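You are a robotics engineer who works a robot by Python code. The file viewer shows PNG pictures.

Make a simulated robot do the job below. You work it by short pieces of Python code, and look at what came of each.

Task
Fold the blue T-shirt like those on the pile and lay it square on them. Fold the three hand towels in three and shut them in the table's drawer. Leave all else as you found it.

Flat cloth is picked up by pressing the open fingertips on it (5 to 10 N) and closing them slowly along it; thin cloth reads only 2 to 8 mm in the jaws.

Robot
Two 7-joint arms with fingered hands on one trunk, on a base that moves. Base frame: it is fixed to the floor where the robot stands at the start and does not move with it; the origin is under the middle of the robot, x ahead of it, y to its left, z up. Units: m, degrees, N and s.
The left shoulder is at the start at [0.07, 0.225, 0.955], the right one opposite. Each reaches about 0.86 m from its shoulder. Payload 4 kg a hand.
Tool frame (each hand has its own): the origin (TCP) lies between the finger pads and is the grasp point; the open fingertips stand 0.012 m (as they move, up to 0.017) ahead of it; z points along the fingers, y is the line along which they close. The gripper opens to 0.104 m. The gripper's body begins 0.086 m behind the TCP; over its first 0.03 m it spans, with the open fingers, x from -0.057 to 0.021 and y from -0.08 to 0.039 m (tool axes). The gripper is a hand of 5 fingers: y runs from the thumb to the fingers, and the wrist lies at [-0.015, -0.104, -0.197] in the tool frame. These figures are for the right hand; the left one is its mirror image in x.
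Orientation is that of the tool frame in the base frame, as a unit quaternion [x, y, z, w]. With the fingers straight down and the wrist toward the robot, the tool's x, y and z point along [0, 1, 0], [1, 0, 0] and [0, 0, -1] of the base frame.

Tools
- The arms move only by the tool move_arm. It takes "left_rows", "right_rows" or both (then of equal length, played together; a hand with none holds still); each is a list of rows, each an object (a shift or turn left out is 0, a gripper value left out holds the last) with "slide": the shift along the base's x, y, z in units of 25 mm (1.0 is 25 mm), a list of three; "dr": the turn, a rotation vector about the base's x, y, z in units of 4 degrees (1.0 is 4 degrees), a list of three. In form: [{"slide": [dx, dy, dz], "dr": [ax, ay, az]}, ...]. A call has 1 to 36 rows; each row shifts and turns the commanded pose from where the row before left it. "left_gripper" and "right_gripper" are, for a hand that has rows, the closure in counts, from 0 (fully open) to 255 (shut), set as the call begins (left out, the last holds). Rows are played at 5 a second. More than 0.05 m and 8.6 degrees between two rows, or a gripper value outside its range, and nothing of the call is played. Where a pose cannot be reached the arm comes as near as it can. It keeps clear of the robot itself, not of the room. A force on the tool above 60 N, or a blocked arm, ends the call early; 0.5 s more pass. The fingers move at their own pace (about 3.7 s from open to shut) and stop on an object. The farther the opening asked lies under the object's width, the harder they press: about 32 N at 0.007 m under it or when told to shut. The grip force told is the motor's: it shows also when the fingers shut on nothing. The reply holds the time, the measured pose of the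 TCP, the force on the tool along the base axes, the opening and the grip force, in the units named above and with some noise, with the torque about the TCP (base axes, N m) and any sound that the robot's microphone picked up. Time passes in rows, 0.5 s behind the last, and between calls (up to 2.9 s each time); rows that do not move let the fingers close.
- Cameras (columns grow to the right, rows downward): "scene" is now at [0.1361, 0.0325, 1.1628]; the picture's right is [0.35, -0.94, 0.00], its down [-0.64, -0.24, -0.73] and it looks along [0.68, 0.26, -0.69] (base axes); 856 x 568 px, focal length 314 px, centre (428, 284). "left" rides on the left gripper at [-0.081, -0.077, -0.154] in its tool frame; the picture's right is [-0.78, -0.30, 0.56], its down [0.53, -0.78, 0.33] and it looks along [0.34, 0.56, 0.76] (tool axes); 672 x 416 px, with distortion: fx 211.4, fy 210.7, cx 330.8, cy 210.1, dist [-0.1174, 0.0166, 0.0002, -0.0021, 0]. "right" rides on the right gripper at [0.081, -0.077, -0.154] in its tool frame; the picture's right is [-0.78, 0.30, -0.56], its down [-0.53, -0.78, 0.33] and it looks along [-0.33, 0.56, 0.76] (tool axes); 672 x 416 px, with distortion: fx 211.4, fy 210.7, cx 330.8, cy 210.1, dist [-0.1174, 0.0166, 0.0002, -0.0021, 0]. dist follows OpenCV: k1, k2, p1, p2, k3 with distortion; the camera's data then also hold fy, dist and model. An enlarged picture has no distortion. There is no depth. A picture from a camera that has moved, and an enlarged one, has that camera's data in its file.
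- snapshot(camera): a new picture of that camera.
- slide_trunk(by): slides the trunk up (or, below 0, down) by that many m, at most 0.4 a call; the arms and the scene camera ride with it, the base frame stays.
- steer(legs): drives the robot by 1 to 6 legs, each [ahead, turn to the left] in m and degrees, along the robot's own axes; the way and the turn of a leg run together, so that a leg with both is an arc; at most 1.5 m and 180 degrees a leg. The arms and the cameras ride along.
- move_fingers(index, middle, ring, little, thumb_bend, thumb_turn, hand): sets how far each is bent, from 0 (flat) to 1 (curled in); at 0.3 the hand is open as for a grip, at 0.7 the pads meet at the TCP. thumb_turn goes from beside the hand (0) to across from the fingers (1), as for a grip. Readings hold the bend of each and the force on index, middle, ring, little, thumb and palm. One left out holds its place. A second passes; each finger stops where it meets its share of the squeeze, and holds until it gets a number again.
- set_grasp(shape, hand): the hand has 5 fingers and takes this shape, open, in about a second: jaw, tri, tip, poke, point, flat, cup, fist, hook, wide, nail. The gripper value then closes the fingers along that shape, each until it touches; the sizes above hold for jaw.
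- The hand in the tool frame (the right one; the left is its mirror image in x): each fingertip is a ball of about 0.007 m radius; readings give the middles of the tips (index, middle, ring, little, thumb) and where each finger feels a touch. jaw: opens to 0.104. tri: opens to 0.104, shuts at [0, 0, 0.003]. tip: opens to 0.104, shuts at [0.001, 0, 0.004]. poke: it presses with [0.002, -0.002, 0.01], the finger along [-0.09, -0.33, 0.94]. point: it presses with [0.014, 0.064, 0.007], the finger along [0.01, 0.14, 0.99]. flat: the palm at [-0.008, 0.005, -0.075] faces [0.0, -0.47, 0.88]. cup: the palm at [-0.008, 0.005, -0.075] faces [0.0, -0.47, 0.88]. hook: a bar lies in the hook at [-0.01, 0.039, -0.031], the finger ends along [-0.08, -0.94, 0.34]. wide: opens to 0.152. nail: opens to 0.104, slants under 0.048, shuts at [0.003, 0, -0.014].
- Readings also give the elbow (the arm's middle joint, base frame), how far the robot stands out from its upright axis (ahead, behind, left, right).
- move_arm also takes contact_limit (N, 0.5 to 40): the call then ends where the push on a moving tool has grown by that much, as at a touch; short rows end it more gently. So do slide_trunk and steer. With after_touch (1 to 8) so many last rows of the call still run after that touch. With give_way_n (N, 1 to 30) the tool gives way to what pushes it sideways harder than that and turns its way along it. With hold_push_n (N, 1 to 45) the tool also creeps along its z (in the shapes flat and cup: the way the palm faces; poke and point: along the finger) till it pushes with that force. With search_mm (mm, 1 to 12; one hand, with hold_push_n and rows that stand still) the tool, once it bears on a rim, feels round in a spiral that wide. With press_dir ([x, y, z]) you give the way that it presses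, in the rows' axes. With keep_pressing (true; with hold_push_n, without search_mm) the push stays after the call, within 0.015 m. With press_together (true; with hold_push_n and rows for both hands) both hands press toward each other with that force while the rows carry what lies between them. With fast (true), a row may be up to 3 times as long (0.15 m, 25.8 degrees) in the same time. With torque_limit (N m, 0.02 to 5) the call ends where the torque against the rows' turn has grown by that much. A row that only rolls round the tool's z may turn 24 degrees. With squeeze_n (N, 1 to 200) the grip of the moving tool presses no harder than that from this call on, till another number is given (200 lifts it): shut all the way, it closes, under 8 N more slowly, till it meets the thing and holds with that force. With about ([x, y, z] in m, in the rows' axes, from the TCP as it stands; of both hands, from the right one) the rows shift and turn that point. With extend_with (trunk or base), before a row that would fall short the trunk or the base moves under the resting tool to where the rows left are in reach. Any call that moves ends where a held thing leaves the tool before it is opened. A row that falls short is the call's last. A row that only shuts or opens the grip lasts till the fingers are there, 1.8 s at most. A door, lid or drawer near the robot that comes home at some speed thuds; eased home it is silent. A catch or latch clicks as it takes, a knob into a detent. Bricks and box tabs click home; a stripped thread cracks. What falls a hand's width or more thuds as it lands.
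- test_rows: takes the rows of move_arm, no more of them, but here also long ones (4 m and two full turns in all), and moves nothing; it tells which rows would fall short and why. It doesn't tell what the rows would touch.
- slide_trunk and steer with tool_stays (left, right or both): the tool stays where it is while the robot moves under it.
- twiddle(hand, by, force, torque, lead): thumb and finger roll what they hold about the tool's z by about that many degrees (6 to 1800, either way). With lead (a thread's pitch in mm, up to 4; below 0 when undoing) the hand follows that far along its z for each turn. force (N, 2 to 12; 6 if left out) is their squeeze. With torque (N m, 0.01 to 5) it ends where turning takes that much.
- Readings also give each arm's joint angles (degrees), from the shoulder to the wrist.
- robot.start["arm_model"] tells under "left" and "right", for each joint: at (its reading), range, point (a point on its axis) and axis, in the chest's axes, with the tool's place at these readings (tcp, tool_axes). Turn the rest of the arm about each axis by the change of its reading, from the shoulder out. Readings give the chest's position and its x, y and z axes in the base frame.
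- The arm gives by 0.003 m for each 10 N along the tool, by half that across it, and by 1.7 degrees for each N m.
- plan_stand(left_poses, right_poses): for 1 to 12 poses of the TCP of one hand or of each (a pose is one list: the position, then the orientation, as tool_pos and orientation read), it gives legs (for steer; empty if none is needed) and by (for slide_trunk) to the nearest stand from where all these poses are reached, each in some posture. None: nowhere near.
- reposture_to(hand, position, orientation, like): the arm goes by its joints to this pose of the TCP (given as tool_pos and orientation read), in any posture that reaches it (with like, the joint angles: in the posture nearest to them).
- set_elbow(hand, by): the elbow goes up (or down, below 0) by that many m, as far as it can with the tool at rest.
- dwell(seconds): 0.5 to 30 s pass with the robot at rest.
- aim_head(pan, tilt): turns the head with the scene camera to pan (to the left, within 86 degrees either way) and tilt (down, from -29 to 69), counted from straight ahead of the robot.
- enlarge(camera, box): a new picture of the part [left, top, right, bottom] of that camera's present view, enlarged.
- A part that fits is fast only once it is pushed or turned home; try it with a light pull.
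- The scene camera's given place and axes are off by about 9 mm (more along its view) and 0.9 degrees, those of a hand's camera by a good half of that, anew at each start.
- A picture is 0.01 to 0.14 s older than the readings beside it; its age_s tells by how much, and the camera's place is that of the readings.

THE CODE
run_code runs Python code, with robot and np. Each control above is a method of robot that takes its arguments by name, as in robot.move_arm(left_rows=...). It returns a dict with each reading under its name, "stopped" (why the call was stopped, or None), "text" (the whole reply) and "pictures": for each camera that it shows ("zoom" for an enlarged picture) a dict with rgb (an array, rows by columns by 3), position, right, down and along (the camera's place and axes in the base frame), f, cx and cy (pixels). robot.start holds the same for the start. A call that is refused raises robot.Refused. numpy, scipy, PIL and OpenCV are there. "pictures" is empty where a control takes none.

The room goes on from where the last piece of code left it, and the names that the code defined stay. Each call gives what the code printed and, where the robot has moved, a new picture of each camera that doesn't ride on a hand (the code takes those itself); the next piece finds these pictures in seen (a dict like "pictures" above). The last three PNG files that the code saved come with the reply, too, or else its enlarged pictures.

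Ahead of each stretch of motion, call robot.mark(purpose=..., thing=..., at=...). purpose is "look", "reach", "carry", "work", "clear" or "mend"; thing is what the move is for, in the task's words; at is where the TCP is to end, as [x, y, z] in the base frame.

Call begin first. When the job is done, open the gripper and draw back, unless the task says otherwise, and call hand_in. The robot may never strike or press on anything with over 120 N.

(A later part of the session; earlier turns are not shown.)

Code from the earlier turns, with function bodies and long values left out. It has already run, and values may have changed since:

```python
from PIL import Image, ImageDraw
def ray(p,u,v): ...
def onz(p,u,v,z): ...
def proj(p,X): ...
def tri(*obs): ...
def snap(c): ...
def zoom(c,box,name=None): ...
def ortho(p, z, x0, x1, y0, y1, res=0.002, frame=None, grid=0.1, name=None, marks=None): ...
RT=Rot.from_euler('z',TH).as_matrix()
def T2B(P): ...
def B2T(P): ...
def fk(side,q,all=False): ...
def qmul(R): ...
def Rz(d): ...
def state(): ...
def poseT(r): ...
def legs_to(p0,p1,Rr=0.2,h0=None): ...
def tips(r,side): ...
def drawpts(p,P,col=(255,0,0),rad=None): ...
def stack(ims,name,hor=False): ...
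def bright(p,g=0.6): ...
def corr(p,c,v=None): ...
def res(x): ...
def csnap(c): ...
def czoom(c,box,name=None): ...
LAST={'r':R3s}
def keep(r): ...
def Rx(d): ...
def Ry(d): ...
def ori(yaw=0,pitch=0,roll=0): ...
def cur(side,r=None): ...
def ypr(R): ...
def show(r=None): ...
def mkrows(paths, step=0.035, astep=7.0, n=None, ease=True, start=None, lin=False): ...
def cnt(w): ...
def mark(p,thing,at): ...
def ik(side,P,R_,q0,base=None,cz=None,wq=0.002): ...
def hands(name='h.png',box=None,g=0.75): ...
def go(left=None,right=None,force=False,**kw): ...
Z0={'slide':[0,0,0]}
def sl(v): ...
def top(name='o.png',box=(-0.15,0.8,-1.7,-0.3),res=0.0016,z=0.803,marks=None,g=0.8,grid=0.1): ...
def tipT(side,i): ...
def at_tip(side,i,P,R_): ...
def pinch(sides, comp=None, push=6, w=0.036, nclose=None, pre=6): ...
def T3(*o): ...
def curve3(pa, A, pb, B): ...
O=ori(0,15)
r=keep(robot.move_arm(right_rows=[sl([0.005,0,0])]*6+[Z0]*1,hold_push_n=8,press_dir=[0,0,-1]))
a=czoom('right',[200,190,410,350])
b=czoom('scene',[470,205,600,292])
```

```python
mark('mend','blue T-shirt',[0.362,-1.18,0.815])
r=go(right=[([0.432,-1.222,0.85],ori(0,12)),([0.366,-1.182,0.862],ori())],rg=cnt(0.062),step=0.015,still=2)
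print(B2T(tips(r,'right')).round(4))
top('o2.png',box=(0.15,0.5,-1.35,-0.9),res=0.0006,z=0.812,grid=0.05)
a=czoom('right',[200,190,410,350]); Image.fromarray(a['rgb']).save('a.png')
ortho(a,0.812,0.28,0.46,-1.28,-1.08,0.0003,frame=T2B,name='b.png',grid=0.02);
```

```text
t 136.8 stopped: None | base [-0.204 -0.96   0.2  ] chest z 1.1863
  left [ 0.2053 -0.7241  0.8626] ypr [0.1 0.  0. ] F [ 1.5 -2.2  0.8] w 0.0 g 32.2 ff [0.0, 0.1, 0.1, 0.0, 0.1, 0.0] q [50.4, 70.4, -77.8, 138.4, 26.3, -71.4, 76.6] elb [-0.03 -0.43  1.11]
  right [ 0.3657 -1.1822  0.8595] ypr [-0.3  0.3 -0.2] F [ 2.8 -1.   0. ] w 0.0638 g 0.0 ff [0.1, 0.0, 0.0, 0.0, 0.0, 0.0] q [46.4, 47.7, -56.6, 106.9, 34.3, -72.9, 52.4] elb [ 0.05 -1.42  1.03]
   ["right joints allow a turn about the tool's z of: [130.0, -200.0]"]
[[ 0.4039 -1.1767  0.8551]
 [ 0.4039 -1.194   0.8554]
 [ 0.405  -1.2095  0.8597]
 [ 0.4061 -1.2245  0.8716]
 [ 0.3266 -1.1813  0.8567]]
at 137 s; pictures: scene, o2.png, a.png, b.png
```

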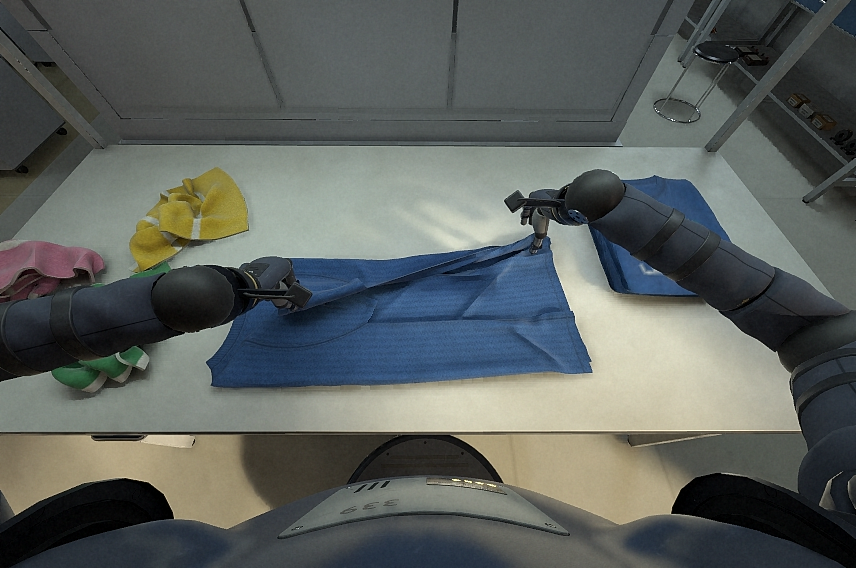

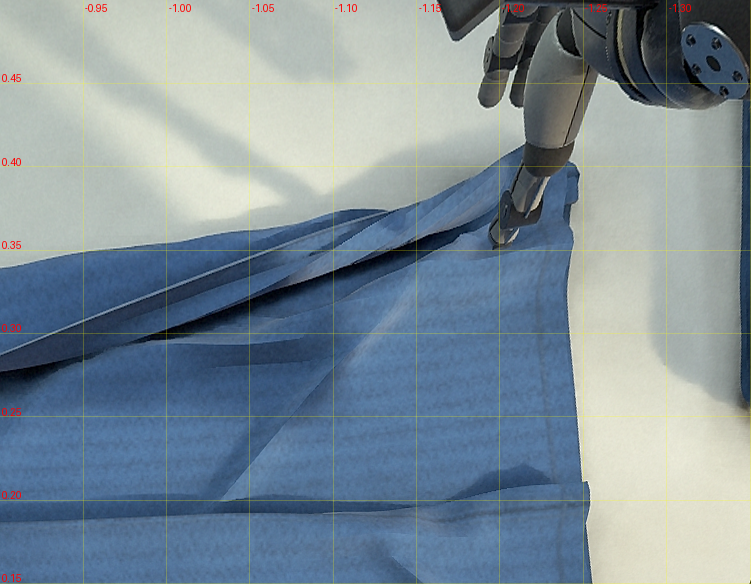

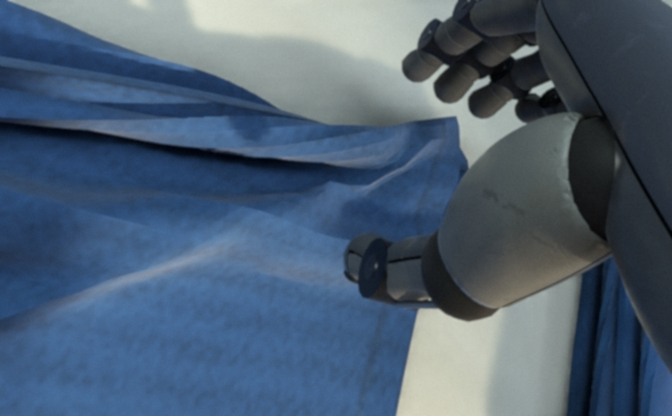

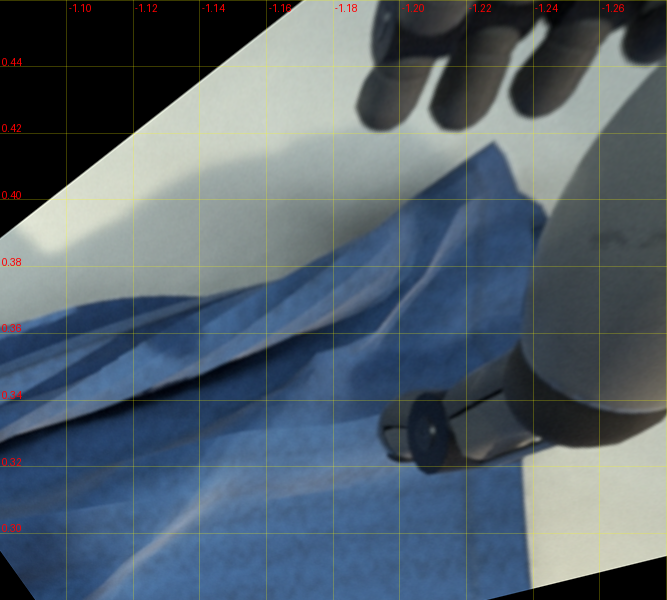

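```python
r=go(right=[([0.366,-1.188,0.819],ori())],step=0.015,quiet=True)
r=keep(robot.move_arm(right_rows=[Z0]*5,hold_push_n=5)); print(B2T(tips(r,'right')).round(4))
r=keep(robot.move_arm(right_rows=[sl([-0.001,0,0])]*10+[Z0]*5,hold_push_n=5,right_gripper=255,squeeze_n=10)); show(); print(r['right_fingertips'])
a1=czoom('right',[220,190,400,320])['rgb']
r=keep(robot.move_arm(right_rows=[sl([0,0,0.004])]*3)); show(); print(r['right_fingertips'])
a=czoom('right',[220,190,400,320]); stack([a1,a['rgb']],'a.png',hor=True)
```

```text
[[ 0.4046 -1.1828  0.8088]
 [ 0.4047 -1.2001  0.8089]
 [ 0.4058 -1.2158  0.8132]
 [ 0.407  -1.2308  0.825 ]
 [ 0.3273 -1.188   0.8098]]
t 145.5 stopped: None | base [-0.204 -0.96   0.2  ] chest z 1.1864
  left [ 0.2055 -0.7244  0.8625] ypr [0.1 0.  0. ] F [ 1.5 -2.2  0.8] w 0.0 g 32.1 ff [0.0, 0.1, 0.0, 0.0, 0.0, 0.0] q [50.3, 70.4, -77.8, 138.3, 26.2, -71.4, 76.7] elb [-0.03 -0.43  1.11]
  right [ 0.3604 -1.1901  0.8148] ypr [ 0.3 -0.6 -0.1] F [ 9.7 -2.1  4.2] w 0.0 g 10.5 ff [0.0, 0.0, 0.0, 0.0, 0.0, 0.0] q [41.8, 48.6, -58.5, 104.8, 29.7, -65.5, 53.8] elb [ 0.03 -1.42  1.02]
   ["right joints allow a turn about the tool's z of: [130.0, -200.0]"]
[[0.0068, 0.001, 0.0028], [-0.0105, 0.0063, 0.0048], [-0.0277, 0.0059, 0.0005], [-0.0413, 0.0016, -0.0127], [-0.0009, -0.018, 0.0039]]
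t 146.6 stopped: None | base [-0.204 -0.96   0.2  ] chest z 1.1864
  left [ 0.2059 -0.7247  0.8626] ypr [0.1 0.2 0. ] F [ 1.5 -2.2  0.8] w 0.0 g 31.4 ff [0.0, 0.1, 0.0, 0.0, 0.0, 0.1] q [50.4, 70.4, -77.8, 138.4, 26.3, -71.4, 76.6] elb [-0.03 -0.43  1.11]
  right [ 0.3589 -1.1907  0.8224] ypr [ 0.3 -0.4 -0.3] F [ 4.6 -3.2 -1.8] w 0.0 g 9.9 ff [0.0, 0.0, 0.0, 0.1, 0.1, 0.0] q [42.3, 49.0, -58.1, 105.8, 30.6, -66.9, 53.4] elb [ 0.03 -1.42  1.02]
   ["right joints allow a turn about the tool's z of: [70.0, -200.0]"]
[[0.0055, 0.0002, 0.0026], [-0.0114, 0.0074, 0.0064], [-0.0274, 0.004, -0.0006], [-0.0413, 0.0016, -0.0127], [-0.0016, -0.0165, 0.0045]]
at 147 s; pictures: scene, a.png
```

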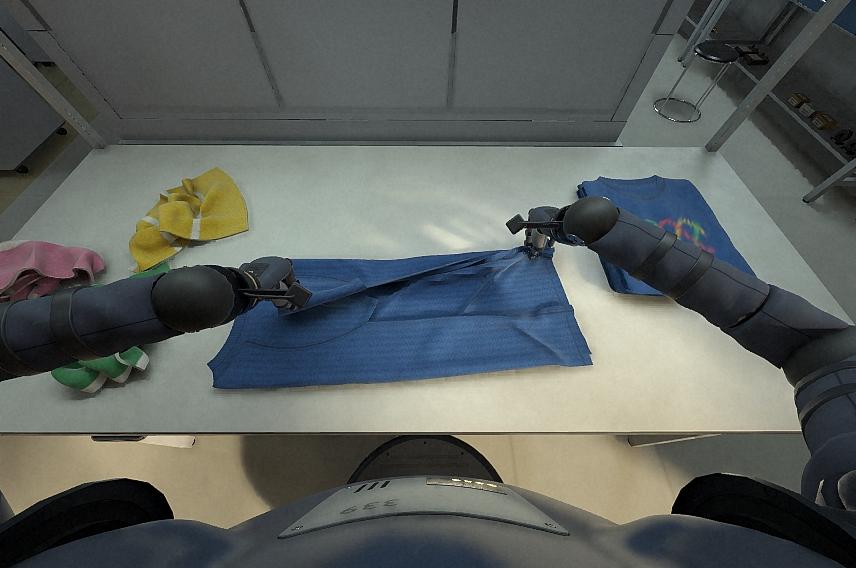

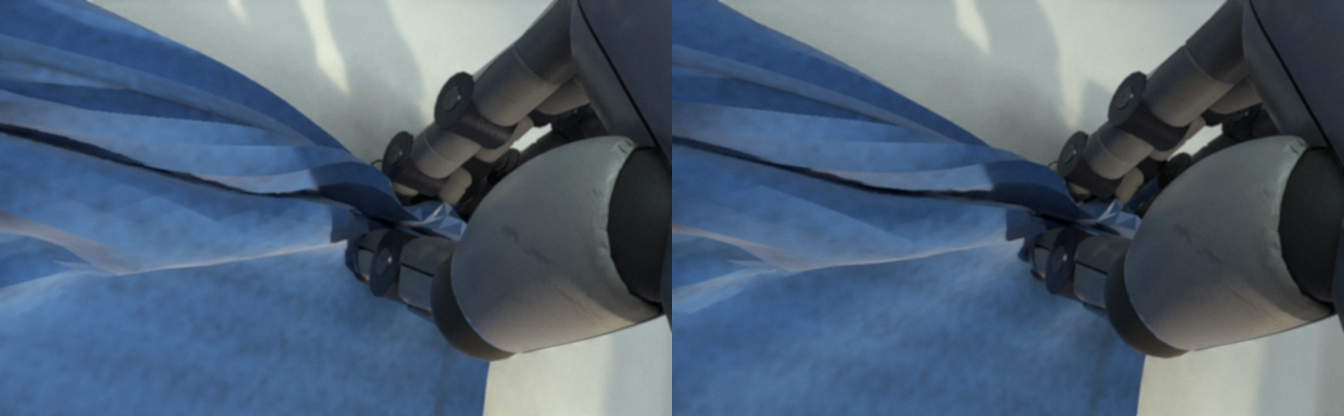

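```python
mark('mend','blue T-shirt',[0.378,-1.205,0.87])
r=keep(robot.move_arm(right_rows=[Z0]*3,right_gripper=255,squeeze_n=32)); show(); print(r['right_fingertips'])
r=go(right=[([0.370,-1.197,0.842],ori())],step=0.005,ease=False,still=3,contact_limit=22); print(r['right_fingertips'],r['right_ft_torque'])
a=czoom('right',[220,190,400,320]); Image.fromarray(a['rgb']).save('a.png')
b=czoom('scene',[490,215,590,282]); Image.fromarray(bright(b,0.7)['rgb']).save('b.png')
```

```text
t 147.4 stopped: None | base [-0.204 -0.96   0.2  ] chest z 1.1864
  left [ 0.2058 -0.7246  0.8625] ypr [0.1 0.2 0. ] F [ 1.4 -2.2  0.9] w 0.0 g 32.4 ff [0.0, 0.0, 0.1, 0.0, 0.0, 0.0] q [50.3, 70.4, -77.8, 138.3, 26.2, -71.4, 76.7] elb [-0.03 -0.43  1.11]
  right [ 0.3591 -1.1908  0.8228] ypr [ 0.3 -0.5 -0.3] F [ 4.8 -3.4 -1.2] w 0.0 g 32.2 ff [0.0, 0.1, 0.0, 0.0, 0.0, 0.0] q [42.4, 49.0, -58.1, 105.8, 30.6, -66.9, 53.4] elb [ 0.03 -1.42  1.02]
   ["right joints allow a turn about the tool's z of: [70.0, -200.0]"]
[[0.0062, 0.0018, 0.0038], [-0.0096, 0.0074, 0.006], [-0.0269, 0.0019, -0.0014], [-0.0413, 0.0016, -0.0127], [-0.0009, -0.0145, 0.0027]]
t 149.3 stopped: None | base [-0.204 -0.96   0.2  ] chest z 1.1864
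  left [ 0.2057 -0.7246  0.8626] ypr [0.1 0.  0. ] F [ 1.7 -2.7  0.9] w 0.0 g 32.4 ff [0.1, 0.0, 0.1, 0.0, 0.1, 0.1] q [50.3, 70.4, -77.8, 138.3, 26.2, -71.4, 76.7] elb [-0.03 -0.43  1.11]
  right [ 0.3687 -1.195   0.8402] ypr [-0.1  0.1  0.3] F [ 2.7  1.1 -3.3] w 0.0 g 32.2 ff [0.0, 0.0, 0.0, 0.0, 0.0, 0.0] q [44.5, 49.0, -56.9, 104.8, 33.9, -68.2, 51.6] elb [ 0.04 -1.42  1.03]
   ["right joints allow a turn about the tool's z of: [130.0, -190.0]"]
[[0.0062, 0.0018, 0.0038], [-0.01, 0.0071, 0.0063], [-0.0263, 0.0002, -0.0021], [-0.0413, 0.0016, -0.0127], [-0.0019, -0.014, 0.0027]] [-0.35, -0.1, -0.12]
at 149 s; pictures: scene, a.png, b.png
```

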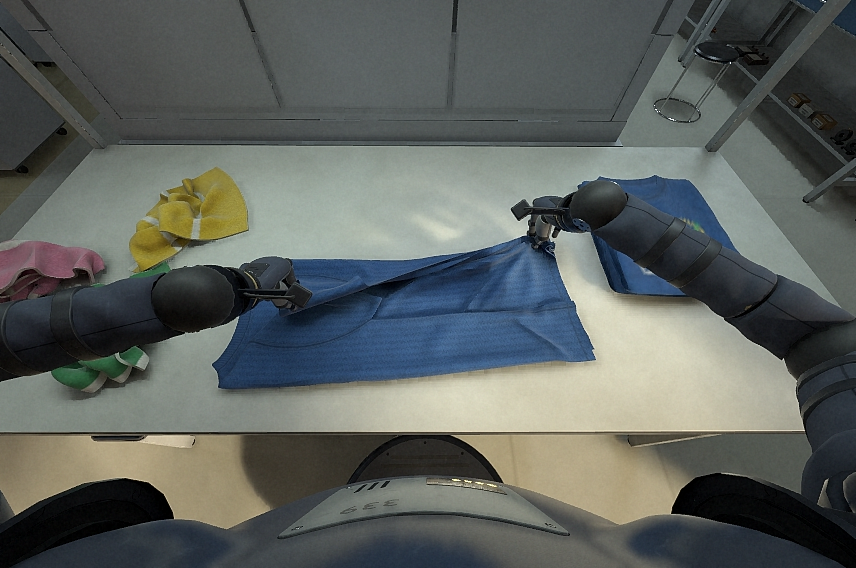

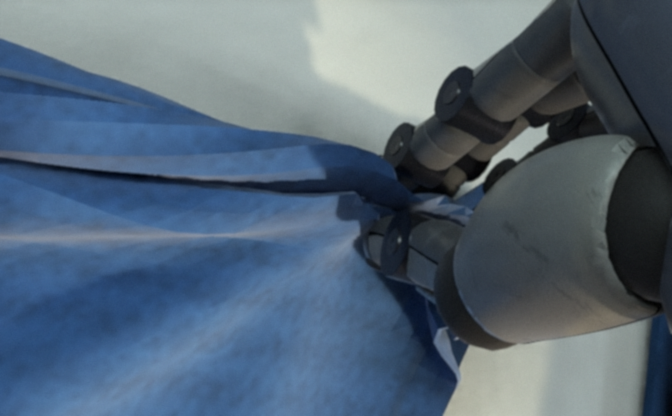

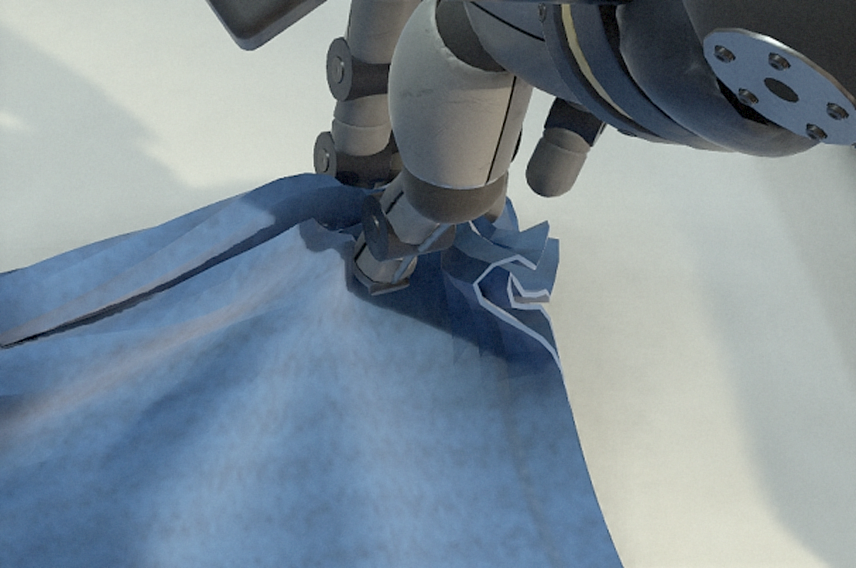

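```python
r=go(right=[([0.368,-1.197,0.866],ori())],step=0.005,ease=False,still=3,contact_limit=25); print(r['right_fingertips'],r['right_ft_torque'])
a=czoom('right',[220,190,400,340]); Image.fromarray(a['rgb']).save('a.png')
b=czoom('scene',[490,205,590,272]); Image.fromarray(bright(b,0.7)['rgb']).save('b.png')
```

```text
t 151.3 stopped: None | base [-0.204 -0.96   0.2  ] chest z 1.1864
  left [ 0.2071 -0.7255  0.8622] ypr [0.1 0.2 0. ] F [ 1.7 -2.9  0.9] w 0.0 g 31.9 ff [0.0, 0.0, 0.0, 0.0, 0.0, 0.0] q [50.4, 70.4, -77.8, 138.4, 26.3, -71.4, 76.7] elb [-0.03 -0.43  1.11]
  right [ 0.37   -1.2     0.8603] ypr [-0.2  0.1  0.2] F [  7.8  -2.8 -12.9] w 0.0 g 31.9 ff [0.0, 0.0, 0.1, 0.0, 0.0, 0.0] q [46.1, 50.0, -55.7, 106.4, 36.3, -70.6, 50.7] elb [ 0.04 -1.43  1.04]
   ["right joints allow a turn about the tool's z of: [130.0, -200.0]"]
[[0.0058, 0.0035, 0.0037], [-0.0122, 0.0081, 0.0073], [-0.0268, 0.0007, -0.0018], [-0.0413, 0.0016, -0.0127], [-0.0028, -0.0124, 0.0027]] [-0.12, -0.15, -0.04]
at 151 s; pictures: scene, a.png, b.png
```

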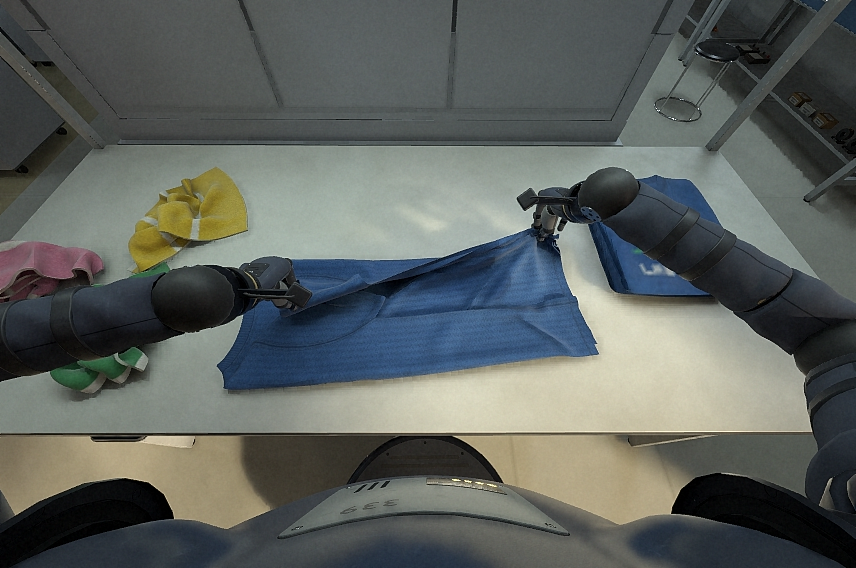

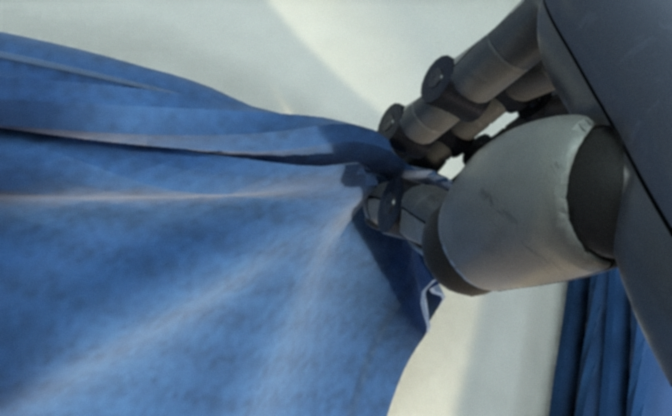

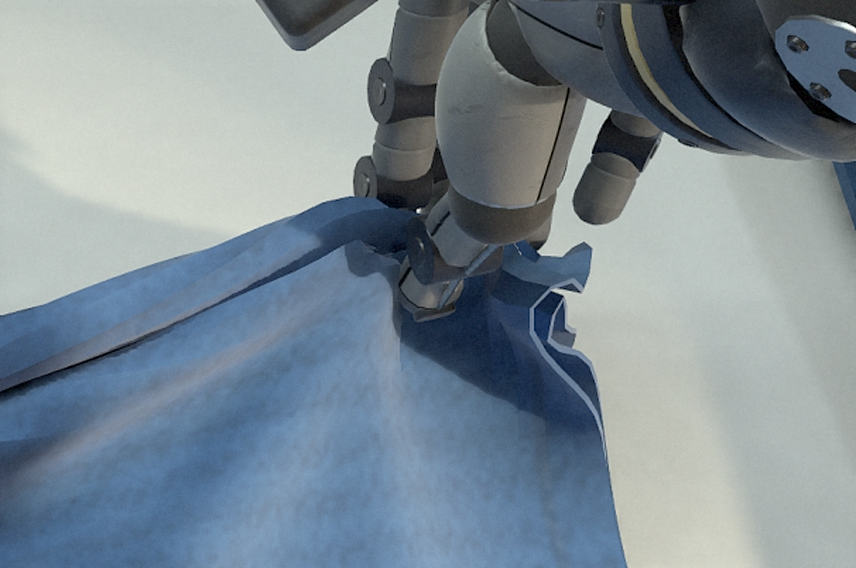

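```python
r=go(right=[([0.380,-1.202,0.885],ori())],step=0.005,ease=False,still=3,contact_limit=18); print(r['right_fingertips'],r['right_ft_torque'])
a=czoom('right',[220,190,400,340]); Image.fromarray(a['rgb']).save('a.png')
b=czoom('scene',[490,200,590,267]); Image.fromarray(bright(b,0.7)['rgb']).save('b.png')
```

```text
t 153.3 stopped: None | base [-0.204 -0.96   0.2  ] chest z 1.1863
  left [ 0.2084 -0.7267  0.862 ] ypr [0.1 0.2 0.1] F [ 2.1 -3.8  1. ] w 0.0 g 32.2 ff [0.0, 0.0, 0.1, 0.1, 0.0, 0.0] q [50.4, 70.4, -77.8, 138.4, 26.3, -71.4, 76.7] elb [-0.03 -0.43  1.11]
  right [ 0.378  -1.2055  0.8766] ypr [-0.   1.  -0.2] F [  6.7  -7.5 -26.7] w 0.0 g 31.9 ff [0.0, 0.1, 0.0, 0.0, 0.0, 0.1] q [48.6, 49.7, -54.8, 105.5, 39.0, -72.8, 48.3] elb [ 0.05 -1.43  1.04]
   ["right joints allow a turn about the tool's z of: [130.0, -190.0]"]
[[0.0071, 0.0049, 0.0047], [-0.0124, 0.0077, 0.0088], [-0.0268, 0.0007, -0.0018], [-0.0413, 0.0016, -0.0127], [-0.0029, -0.01, 0.0033]] [0.02, -0.27, 0.06]
at 153 s; pictures: scene, a.png, b.png
```

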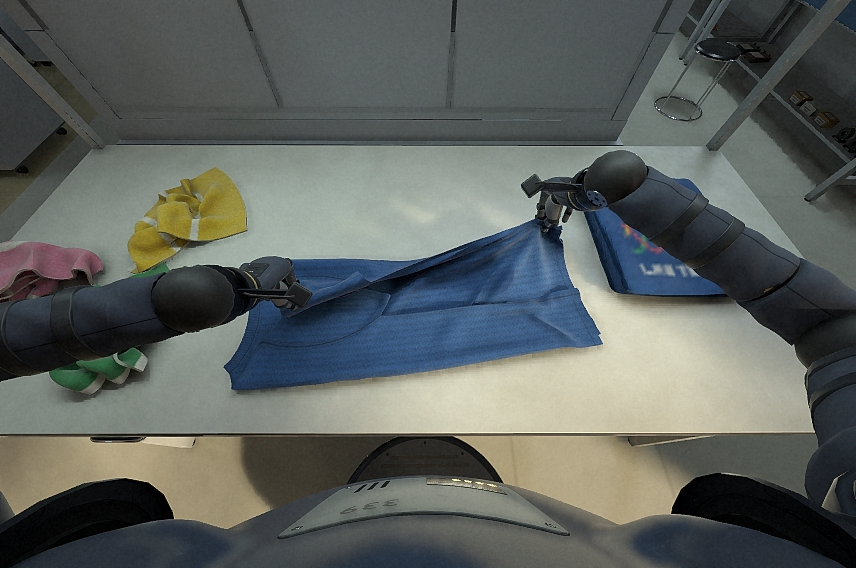

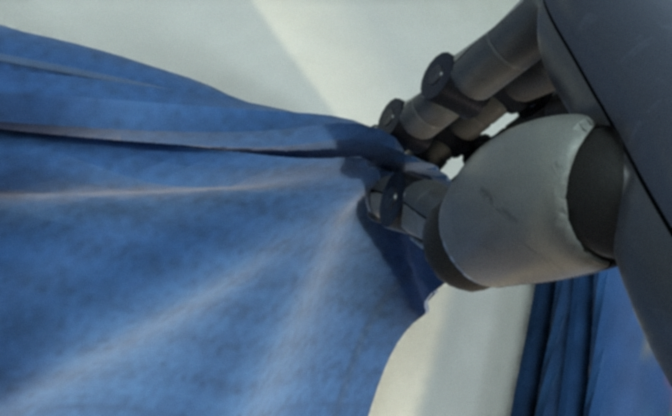

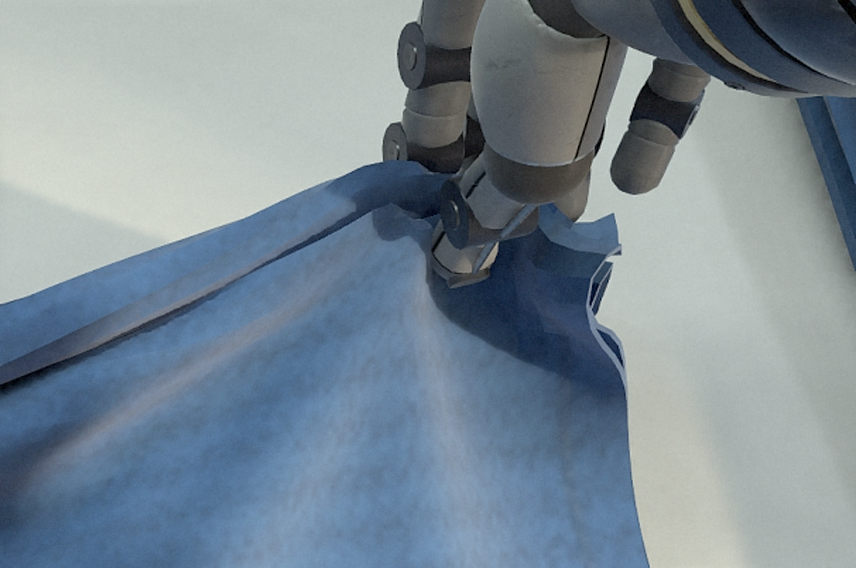

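```python
for i in range(2):
    r=keep(robot.dwell(seconds=3)); print(cur('right')[0].round(4),(np.array(r['right_contact_force'])@RT).round(1),r['right_grip_force'],r['right_fingertips'][0],r['right_fingertips'][4])
```

```text
[ 0.378  -1.2054  0.8765] [  6.7  -7.5 -26.5] 32.1 [0.0071, 0.0049, 0.0047] [-0.0029, -0.01, 0.0033]
[ 0.378  -1.2054  0.8765] [  6.6  -7.4 -26.5] 32.0 [0.0071, 0.0049, 0.0047] [-0.0029, -0.01, 0.0033]
at 159 s; pictures: scene
```

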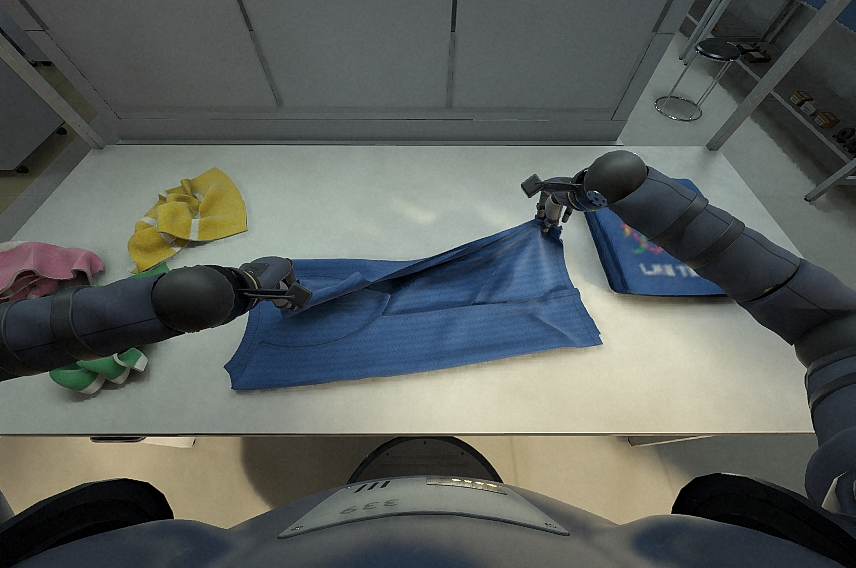

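```python
r=go(right=[([0.390,-1.214,0.900],ori())],step=0.005,ease=False,still=3,contact_limit=16); print(r['right_fingertips'],r['right_ft_torque'])
a=czoom('right',[220,190,400,340]); Image.fromarray(a['rgb']).save('a.png')
```

```text
t 161.3 stopped: None | base [-0.204 -0.96   0.2  ] chest z 1.1863
  left [ 0.2079 -0.727   0.8623] ypr [ 0.1  0.1 -0.1] F [ 3.  -5.2  0.3] w 0.0 g 32.2 ff [0.0, 0.1, 0.0, 0.1, 0.0, 0.0] q [50.4, 70.3, -77.8, 138.4, 26.2, -71.4, 76.8] elb [-0.03 -0.43  1.11]
  right [ 0.391  -1.2098  0.9106] ypr [-0.1 -0.3  0.2] F [ -0.7  -1.9 -26.1] w 0.0 g 31.9 ff [0.1, 0.0, 0.0, 0.0, 0.1, 0.0] q [51.7, 49.7, -52.9, 105.0, 41.6, -74.6, 46.4] elb [ 0.05 -1.43  1.06]
   ["right joints allow a turn about the tool's z of: [140.0, -190.0]"]
[[0.0071, 0.0049, 0.0047], [-0.0124, 0.0077, 0.0088], [-0.026, -0.0008, -0.0016], [-0.0413, 0.0016, -0.0127], [-0.0041, -0.0085, 0.0022]] [0.03, -0.09, -0.05]
at 161 s; pictures: scene, a.png
```

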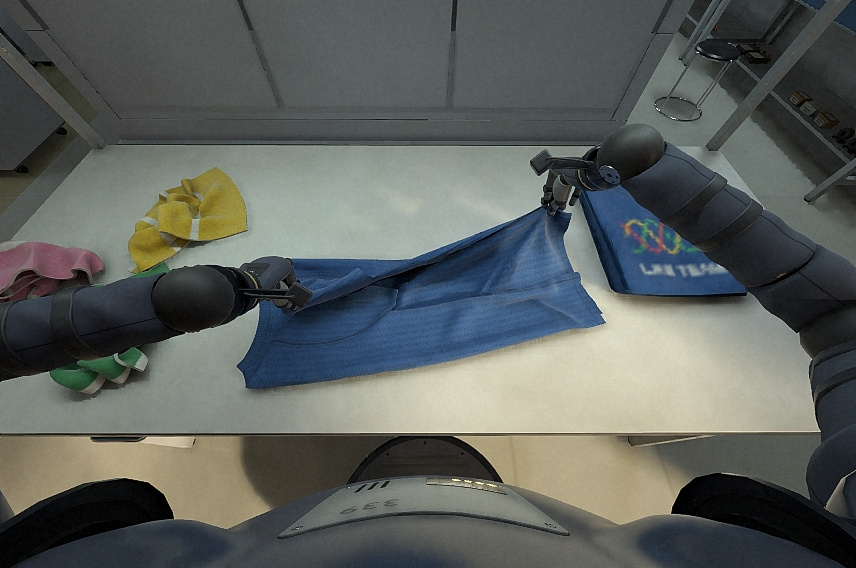

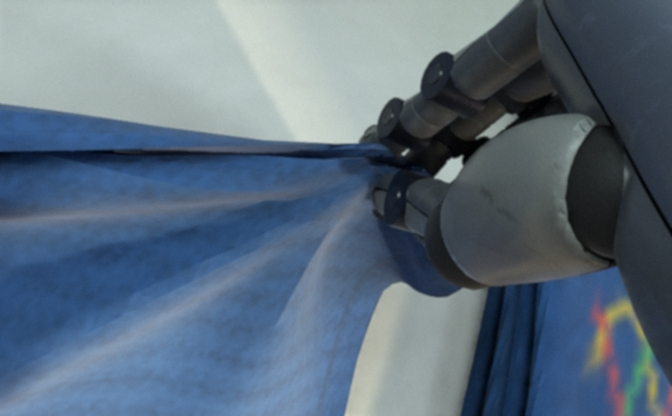

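```python
b=czoom('scene',[490,185,620,272]); Image.fromarray(bright(b,0.7)['rgb']).save('b.png')
r=keep(robot.move_arm(left_rows=[sl([0.006,-0.005,0])]*4+[Z0]*3,right_rows=[sl([0,0,0.004])]*4+[Z0]*3,contact_limit=20)); show(); print(r['right_fingertips'])
a=czoom('right',[220,190,400,340]); Image.fromarray(a['rgb']).save('a.png')
```

```text
t 162.8 stopped: stopped in row 3 (right hand): the force on the tool changed by as much as was asked; the commanded pose now lies on the row's line, as far along as the tool got | base [-0.204 -0.96   0.2  ] chest z 1.1865
  left [ 0.2164 -0.7336  0.8627] ypr [0.1 0.  0. ] F [ 2.  -1.8  1.1] w 0.0 g 32.1 ff [0.1, 0.0, 0.1, 0.0, 0.0, 0.0] q [51.0, 67.5, -77.2, 136.6, 27.0, -72.9, 76.2] elb [-0.02 -0.44  1.1 ]
  right [ 0.3901 -1.2077  0.9288] ypr [-0.  -1.   0.2] F [ 2.9 -0.8 -2.1] w 0.0 g 31.9 ff [0.0, 0.0, 0.0, 0.0, 0.0, 0.0] q [52.9, 49.8, -52.1, 105.7, 42.6, -76.0, 46.1] elb [ 0.06 -1.43  1.06]
   ["left joints allow a turn about the tool's z of: [240.0, -90.0]", "right joints allow a turn about the tool's z of: [140.0, -190.0]", "stopped in row 3 (right hand): the force on the tool changed by as much as was asked; the commanded pose now lies on the row's line, as far along as the tool got"]
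[[0.0061, -0.005, 0.0018], [-0.0132, 0.0061, 0.0074], [-0.026, -0.0008, -0.0016], [-0.0413, 0.0016, -0.0127], [-0.0025, 0.0017, -0.0007]]
at 163 s; pictures: scene, b.png, a.png
```

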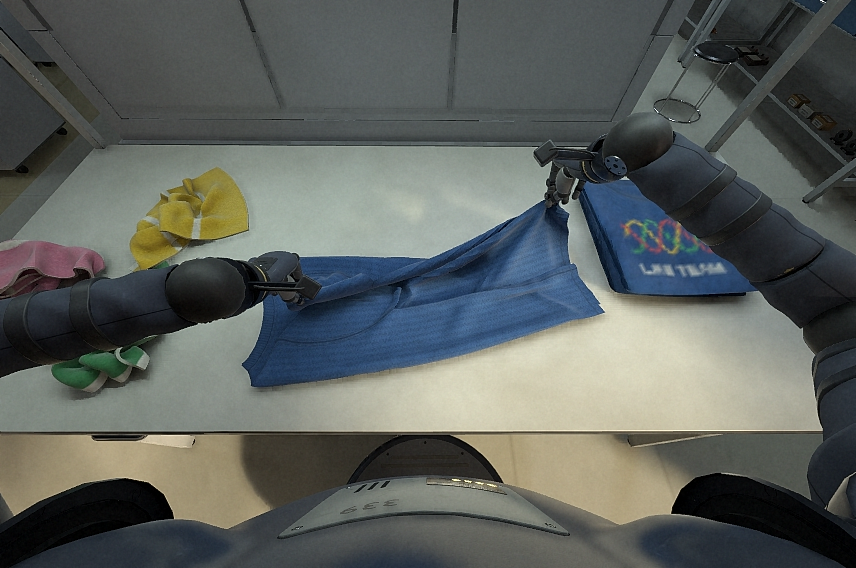

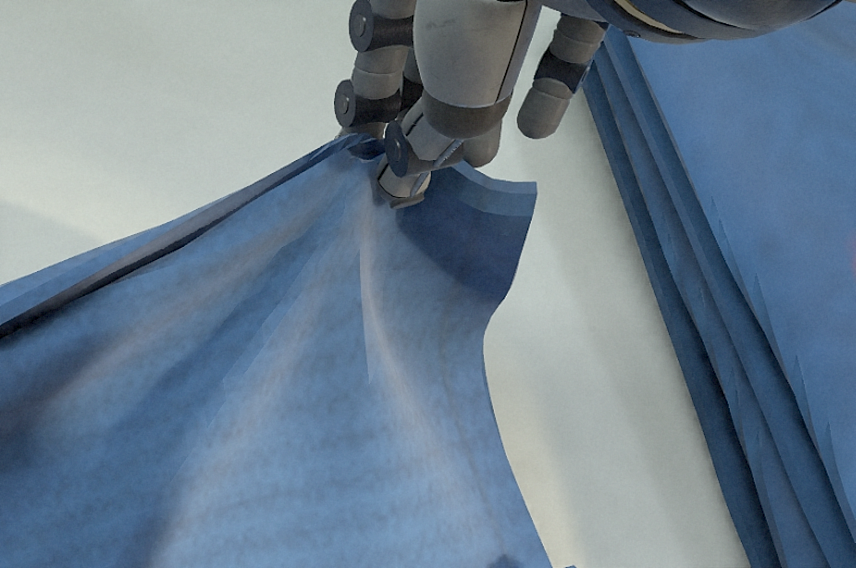

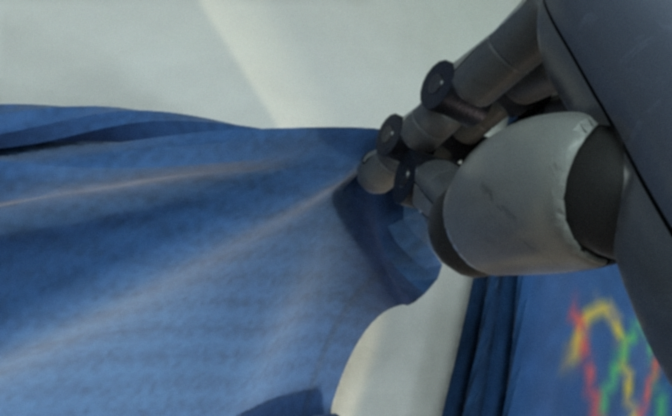

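```python
b=czoom('scene',[400,170,640,330]); I=drawpts(bright(b,0.7),[T2B([0.395,-1.225,0.80])]); I.save('b.png')
a=csnap('right'); drawpts(a,[T2B([0.395,-1.225,0.80])]).save('a.png')
c=csnap('left'); Image.fromarray(bright(c,0.7)['rgb']).save('c.png')
```

```text
at 164 s; pictures: b.png, a.png, c.png
```

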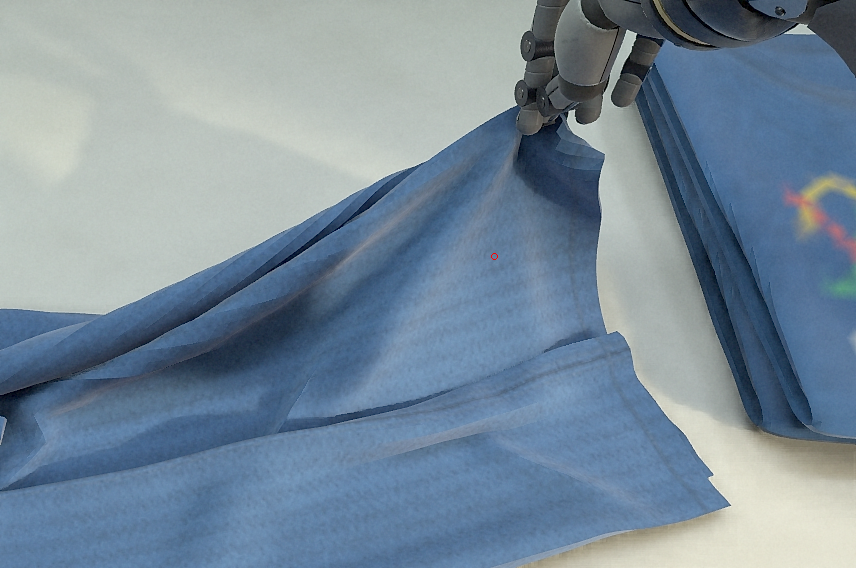

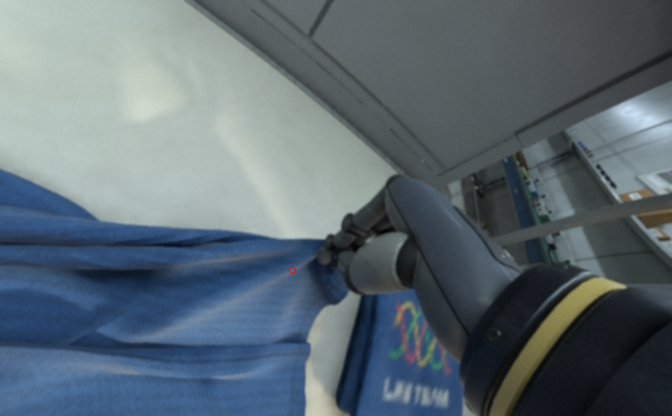

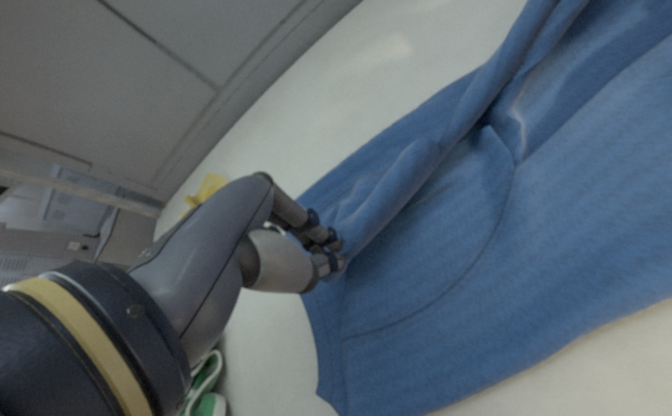

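```python
mark('mend','blue T-shirt',[0.345,-1.21,0.83])
r=go(right=[([0.40,-1.21,0.885],ori(0,-8)),([0.375,-1.21,0.85],ori(0,-8)),([0.345,-1.21,0.832],ori())],step=0.015)
top('o2.png',box=(-0.02,0.55,-1.4,-0.5),res=0.001,z=0.808)
a=czoom('right',[190,150,420,350]); Image.fromarray(a['rgb']).save('a.png')
```

```text
t 166.4 stopped: None | base [-0.204 -0.96   0.2  ] chest z 1.1864
  left [ 0.2166 -0.7337  0.8628] ypr [0.1 0.  0. ] F [ 1.9 -1.2  1.2] w 0.0 g 31.6 ff [0.1, 0.0, 0.0, 0.0, 0.1, 0.0] q [51.1, 67.4, -77.2, 136.5, 27.1, -73.0, 76.1] elb [-0.02 -0.44  1.1 ]
  right [ 0.3437 -1.2096  0.8325] ypr [-0.   0.1 -0.1] F [ 3.6  0.4 -0.6] w 0.0 g 32.0 ff [0.0, 0.0, 0.0, 0.0, 0.0, 0.1] q [39.7, 52.7, -54.5, 109.1, 32.8, -67.3, 52.1] elb [ 0.01 -1.44  1.03]
   ["right joints allow a turn about the tool's z of: [130.0, -200.0]"]
at 166 s; pictures: scene, o2.png, a.png
```

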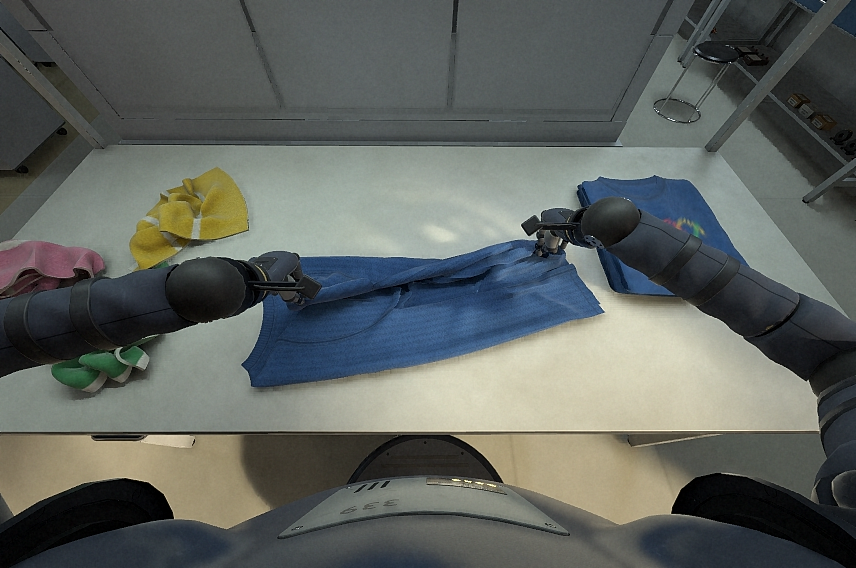

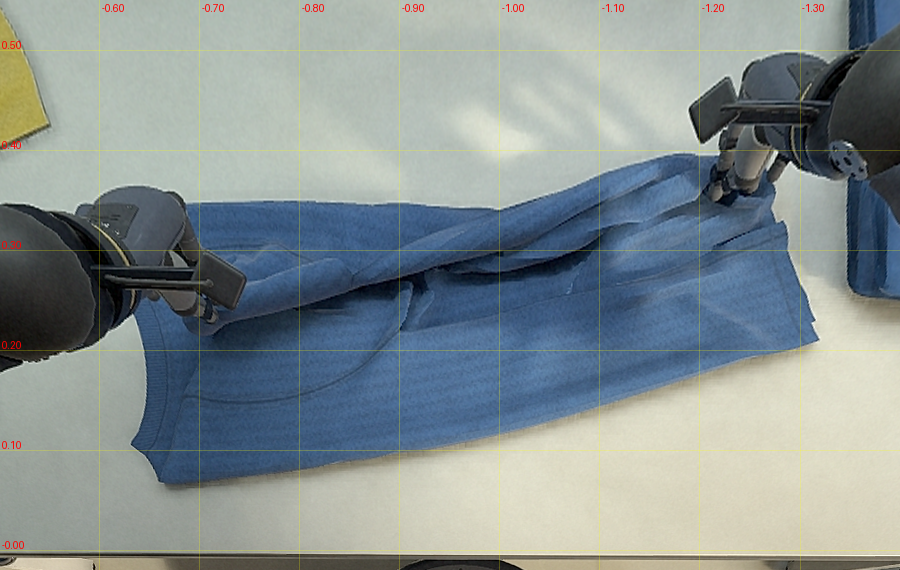

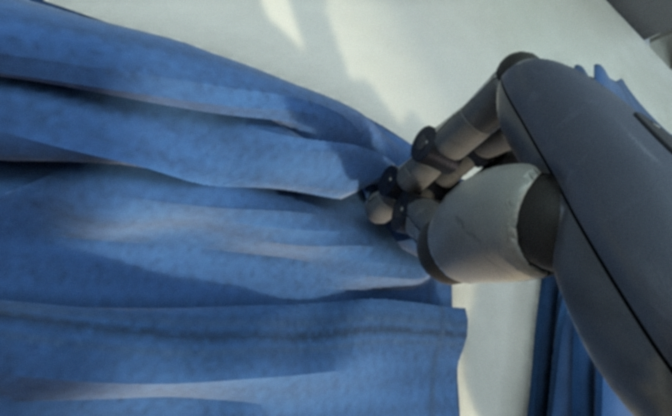

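```python
mark('clear','blue T-shirt',[0.33,-1.22,0.90])
r=keep(robot.move_arm(right_rows=[Z0]*8,right_gripper=cnt(0.04)))
r=go(right=[([0.345,-1.21,0.87],ori()),([0.32,-1.24,0.90],ori(0,8))],step=0.02)
top('o2.png',box=(0.1,0.5,-1.4,-0.85),res=0.0006,z=0.81,grid=0.05)
a=czoom('right',[170,130,400,330]); Image.fromarray(a['rgb']).save('a.png')
```

```text
t 171.1 stopped: None | base [-0.204 -0.96   0.2  ] chest z 1.1864
  left [ 0.2165 -0.7338  0.8629] ypr [0.1 0.  0. ] F [ 2.1 -1.3  1.1] w 0.0 g 31.7 ff [0.1, 0.1, 0.1, 0.1, 0.1, 0.0] q [51.1, 67.4, -77.2, 136.5, 27.1, -73.0, 76.1] elb [-0.02 -0.44  1.1 ]
  right [ 0.3199 -1.2396  0.8928] ypr [0.5 8.1 0. ] F [ 1.6  1.8 -0.4] w 0.0392 g 0.1 ff [0.0, 0.0, 0.0, 0.1, 0.1, 0.0] q [45.6, 58.2, -49.9, 112.2, 49.7, -77.5, 45.0] elb [ 0.01 -1.46  1.06]
   ["right joints allow a turn about the tool's z of: [130.0, -200.0]"]
at 172 s; pictures: scene, o2.png, a.png
```

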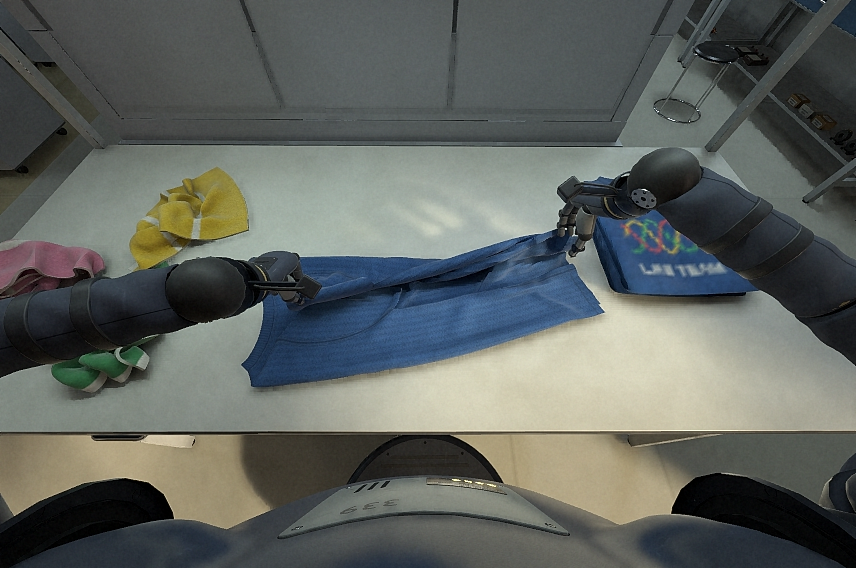

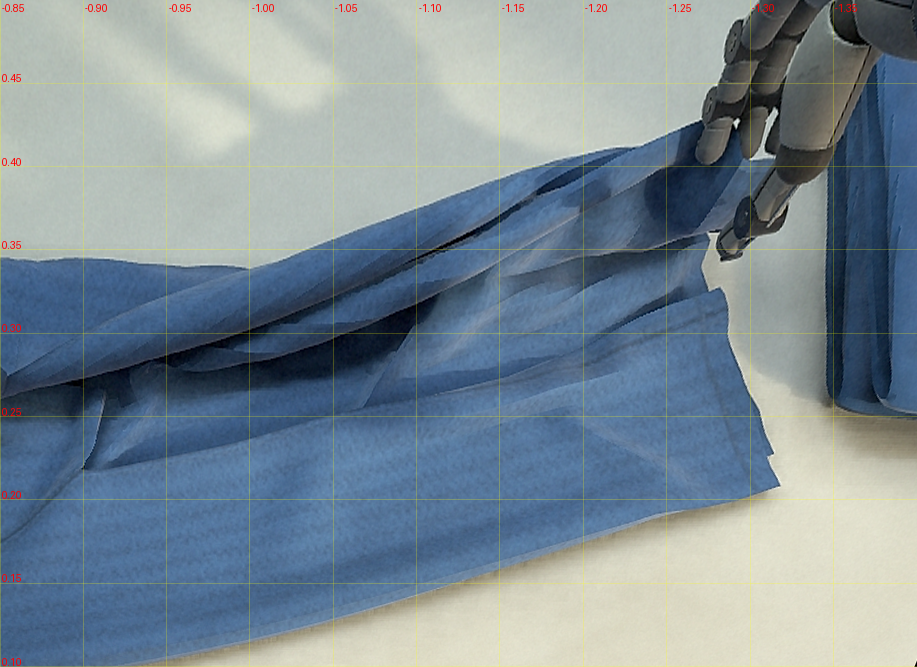

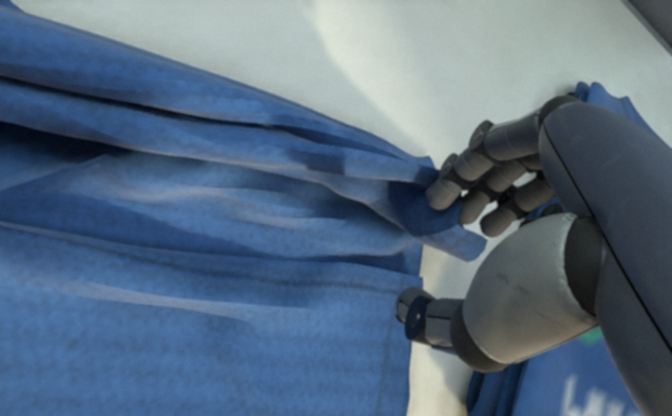

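```python
r=LAST['r']; print(r['right_fingertips'],r['right_bend'])
a=czoom('right',[280,195,380,280]); Image.fromarray(bright(a,0.6)['rgb']).resize((1008,624),Image.LANCZOS).save('a.png')
b=czoom('scene',[530,205,610,270]); Image.fromarray(bright(b,0.55)['rgb']).save('b.png')
```

```text
[[0.0058, 0.0264, 0.0042], [-0.0112, 0.0274, 0.0046], [-0.0274, 0.0267, 0.002], [-0.0436, 0.0298, -0.0117], [0.0008, -0.0284, 0.0024]] [0.55, 0.55, 0.55, 0.55, 0.55, 1.0]
at 172 s; pictures: a.png, b.png
```

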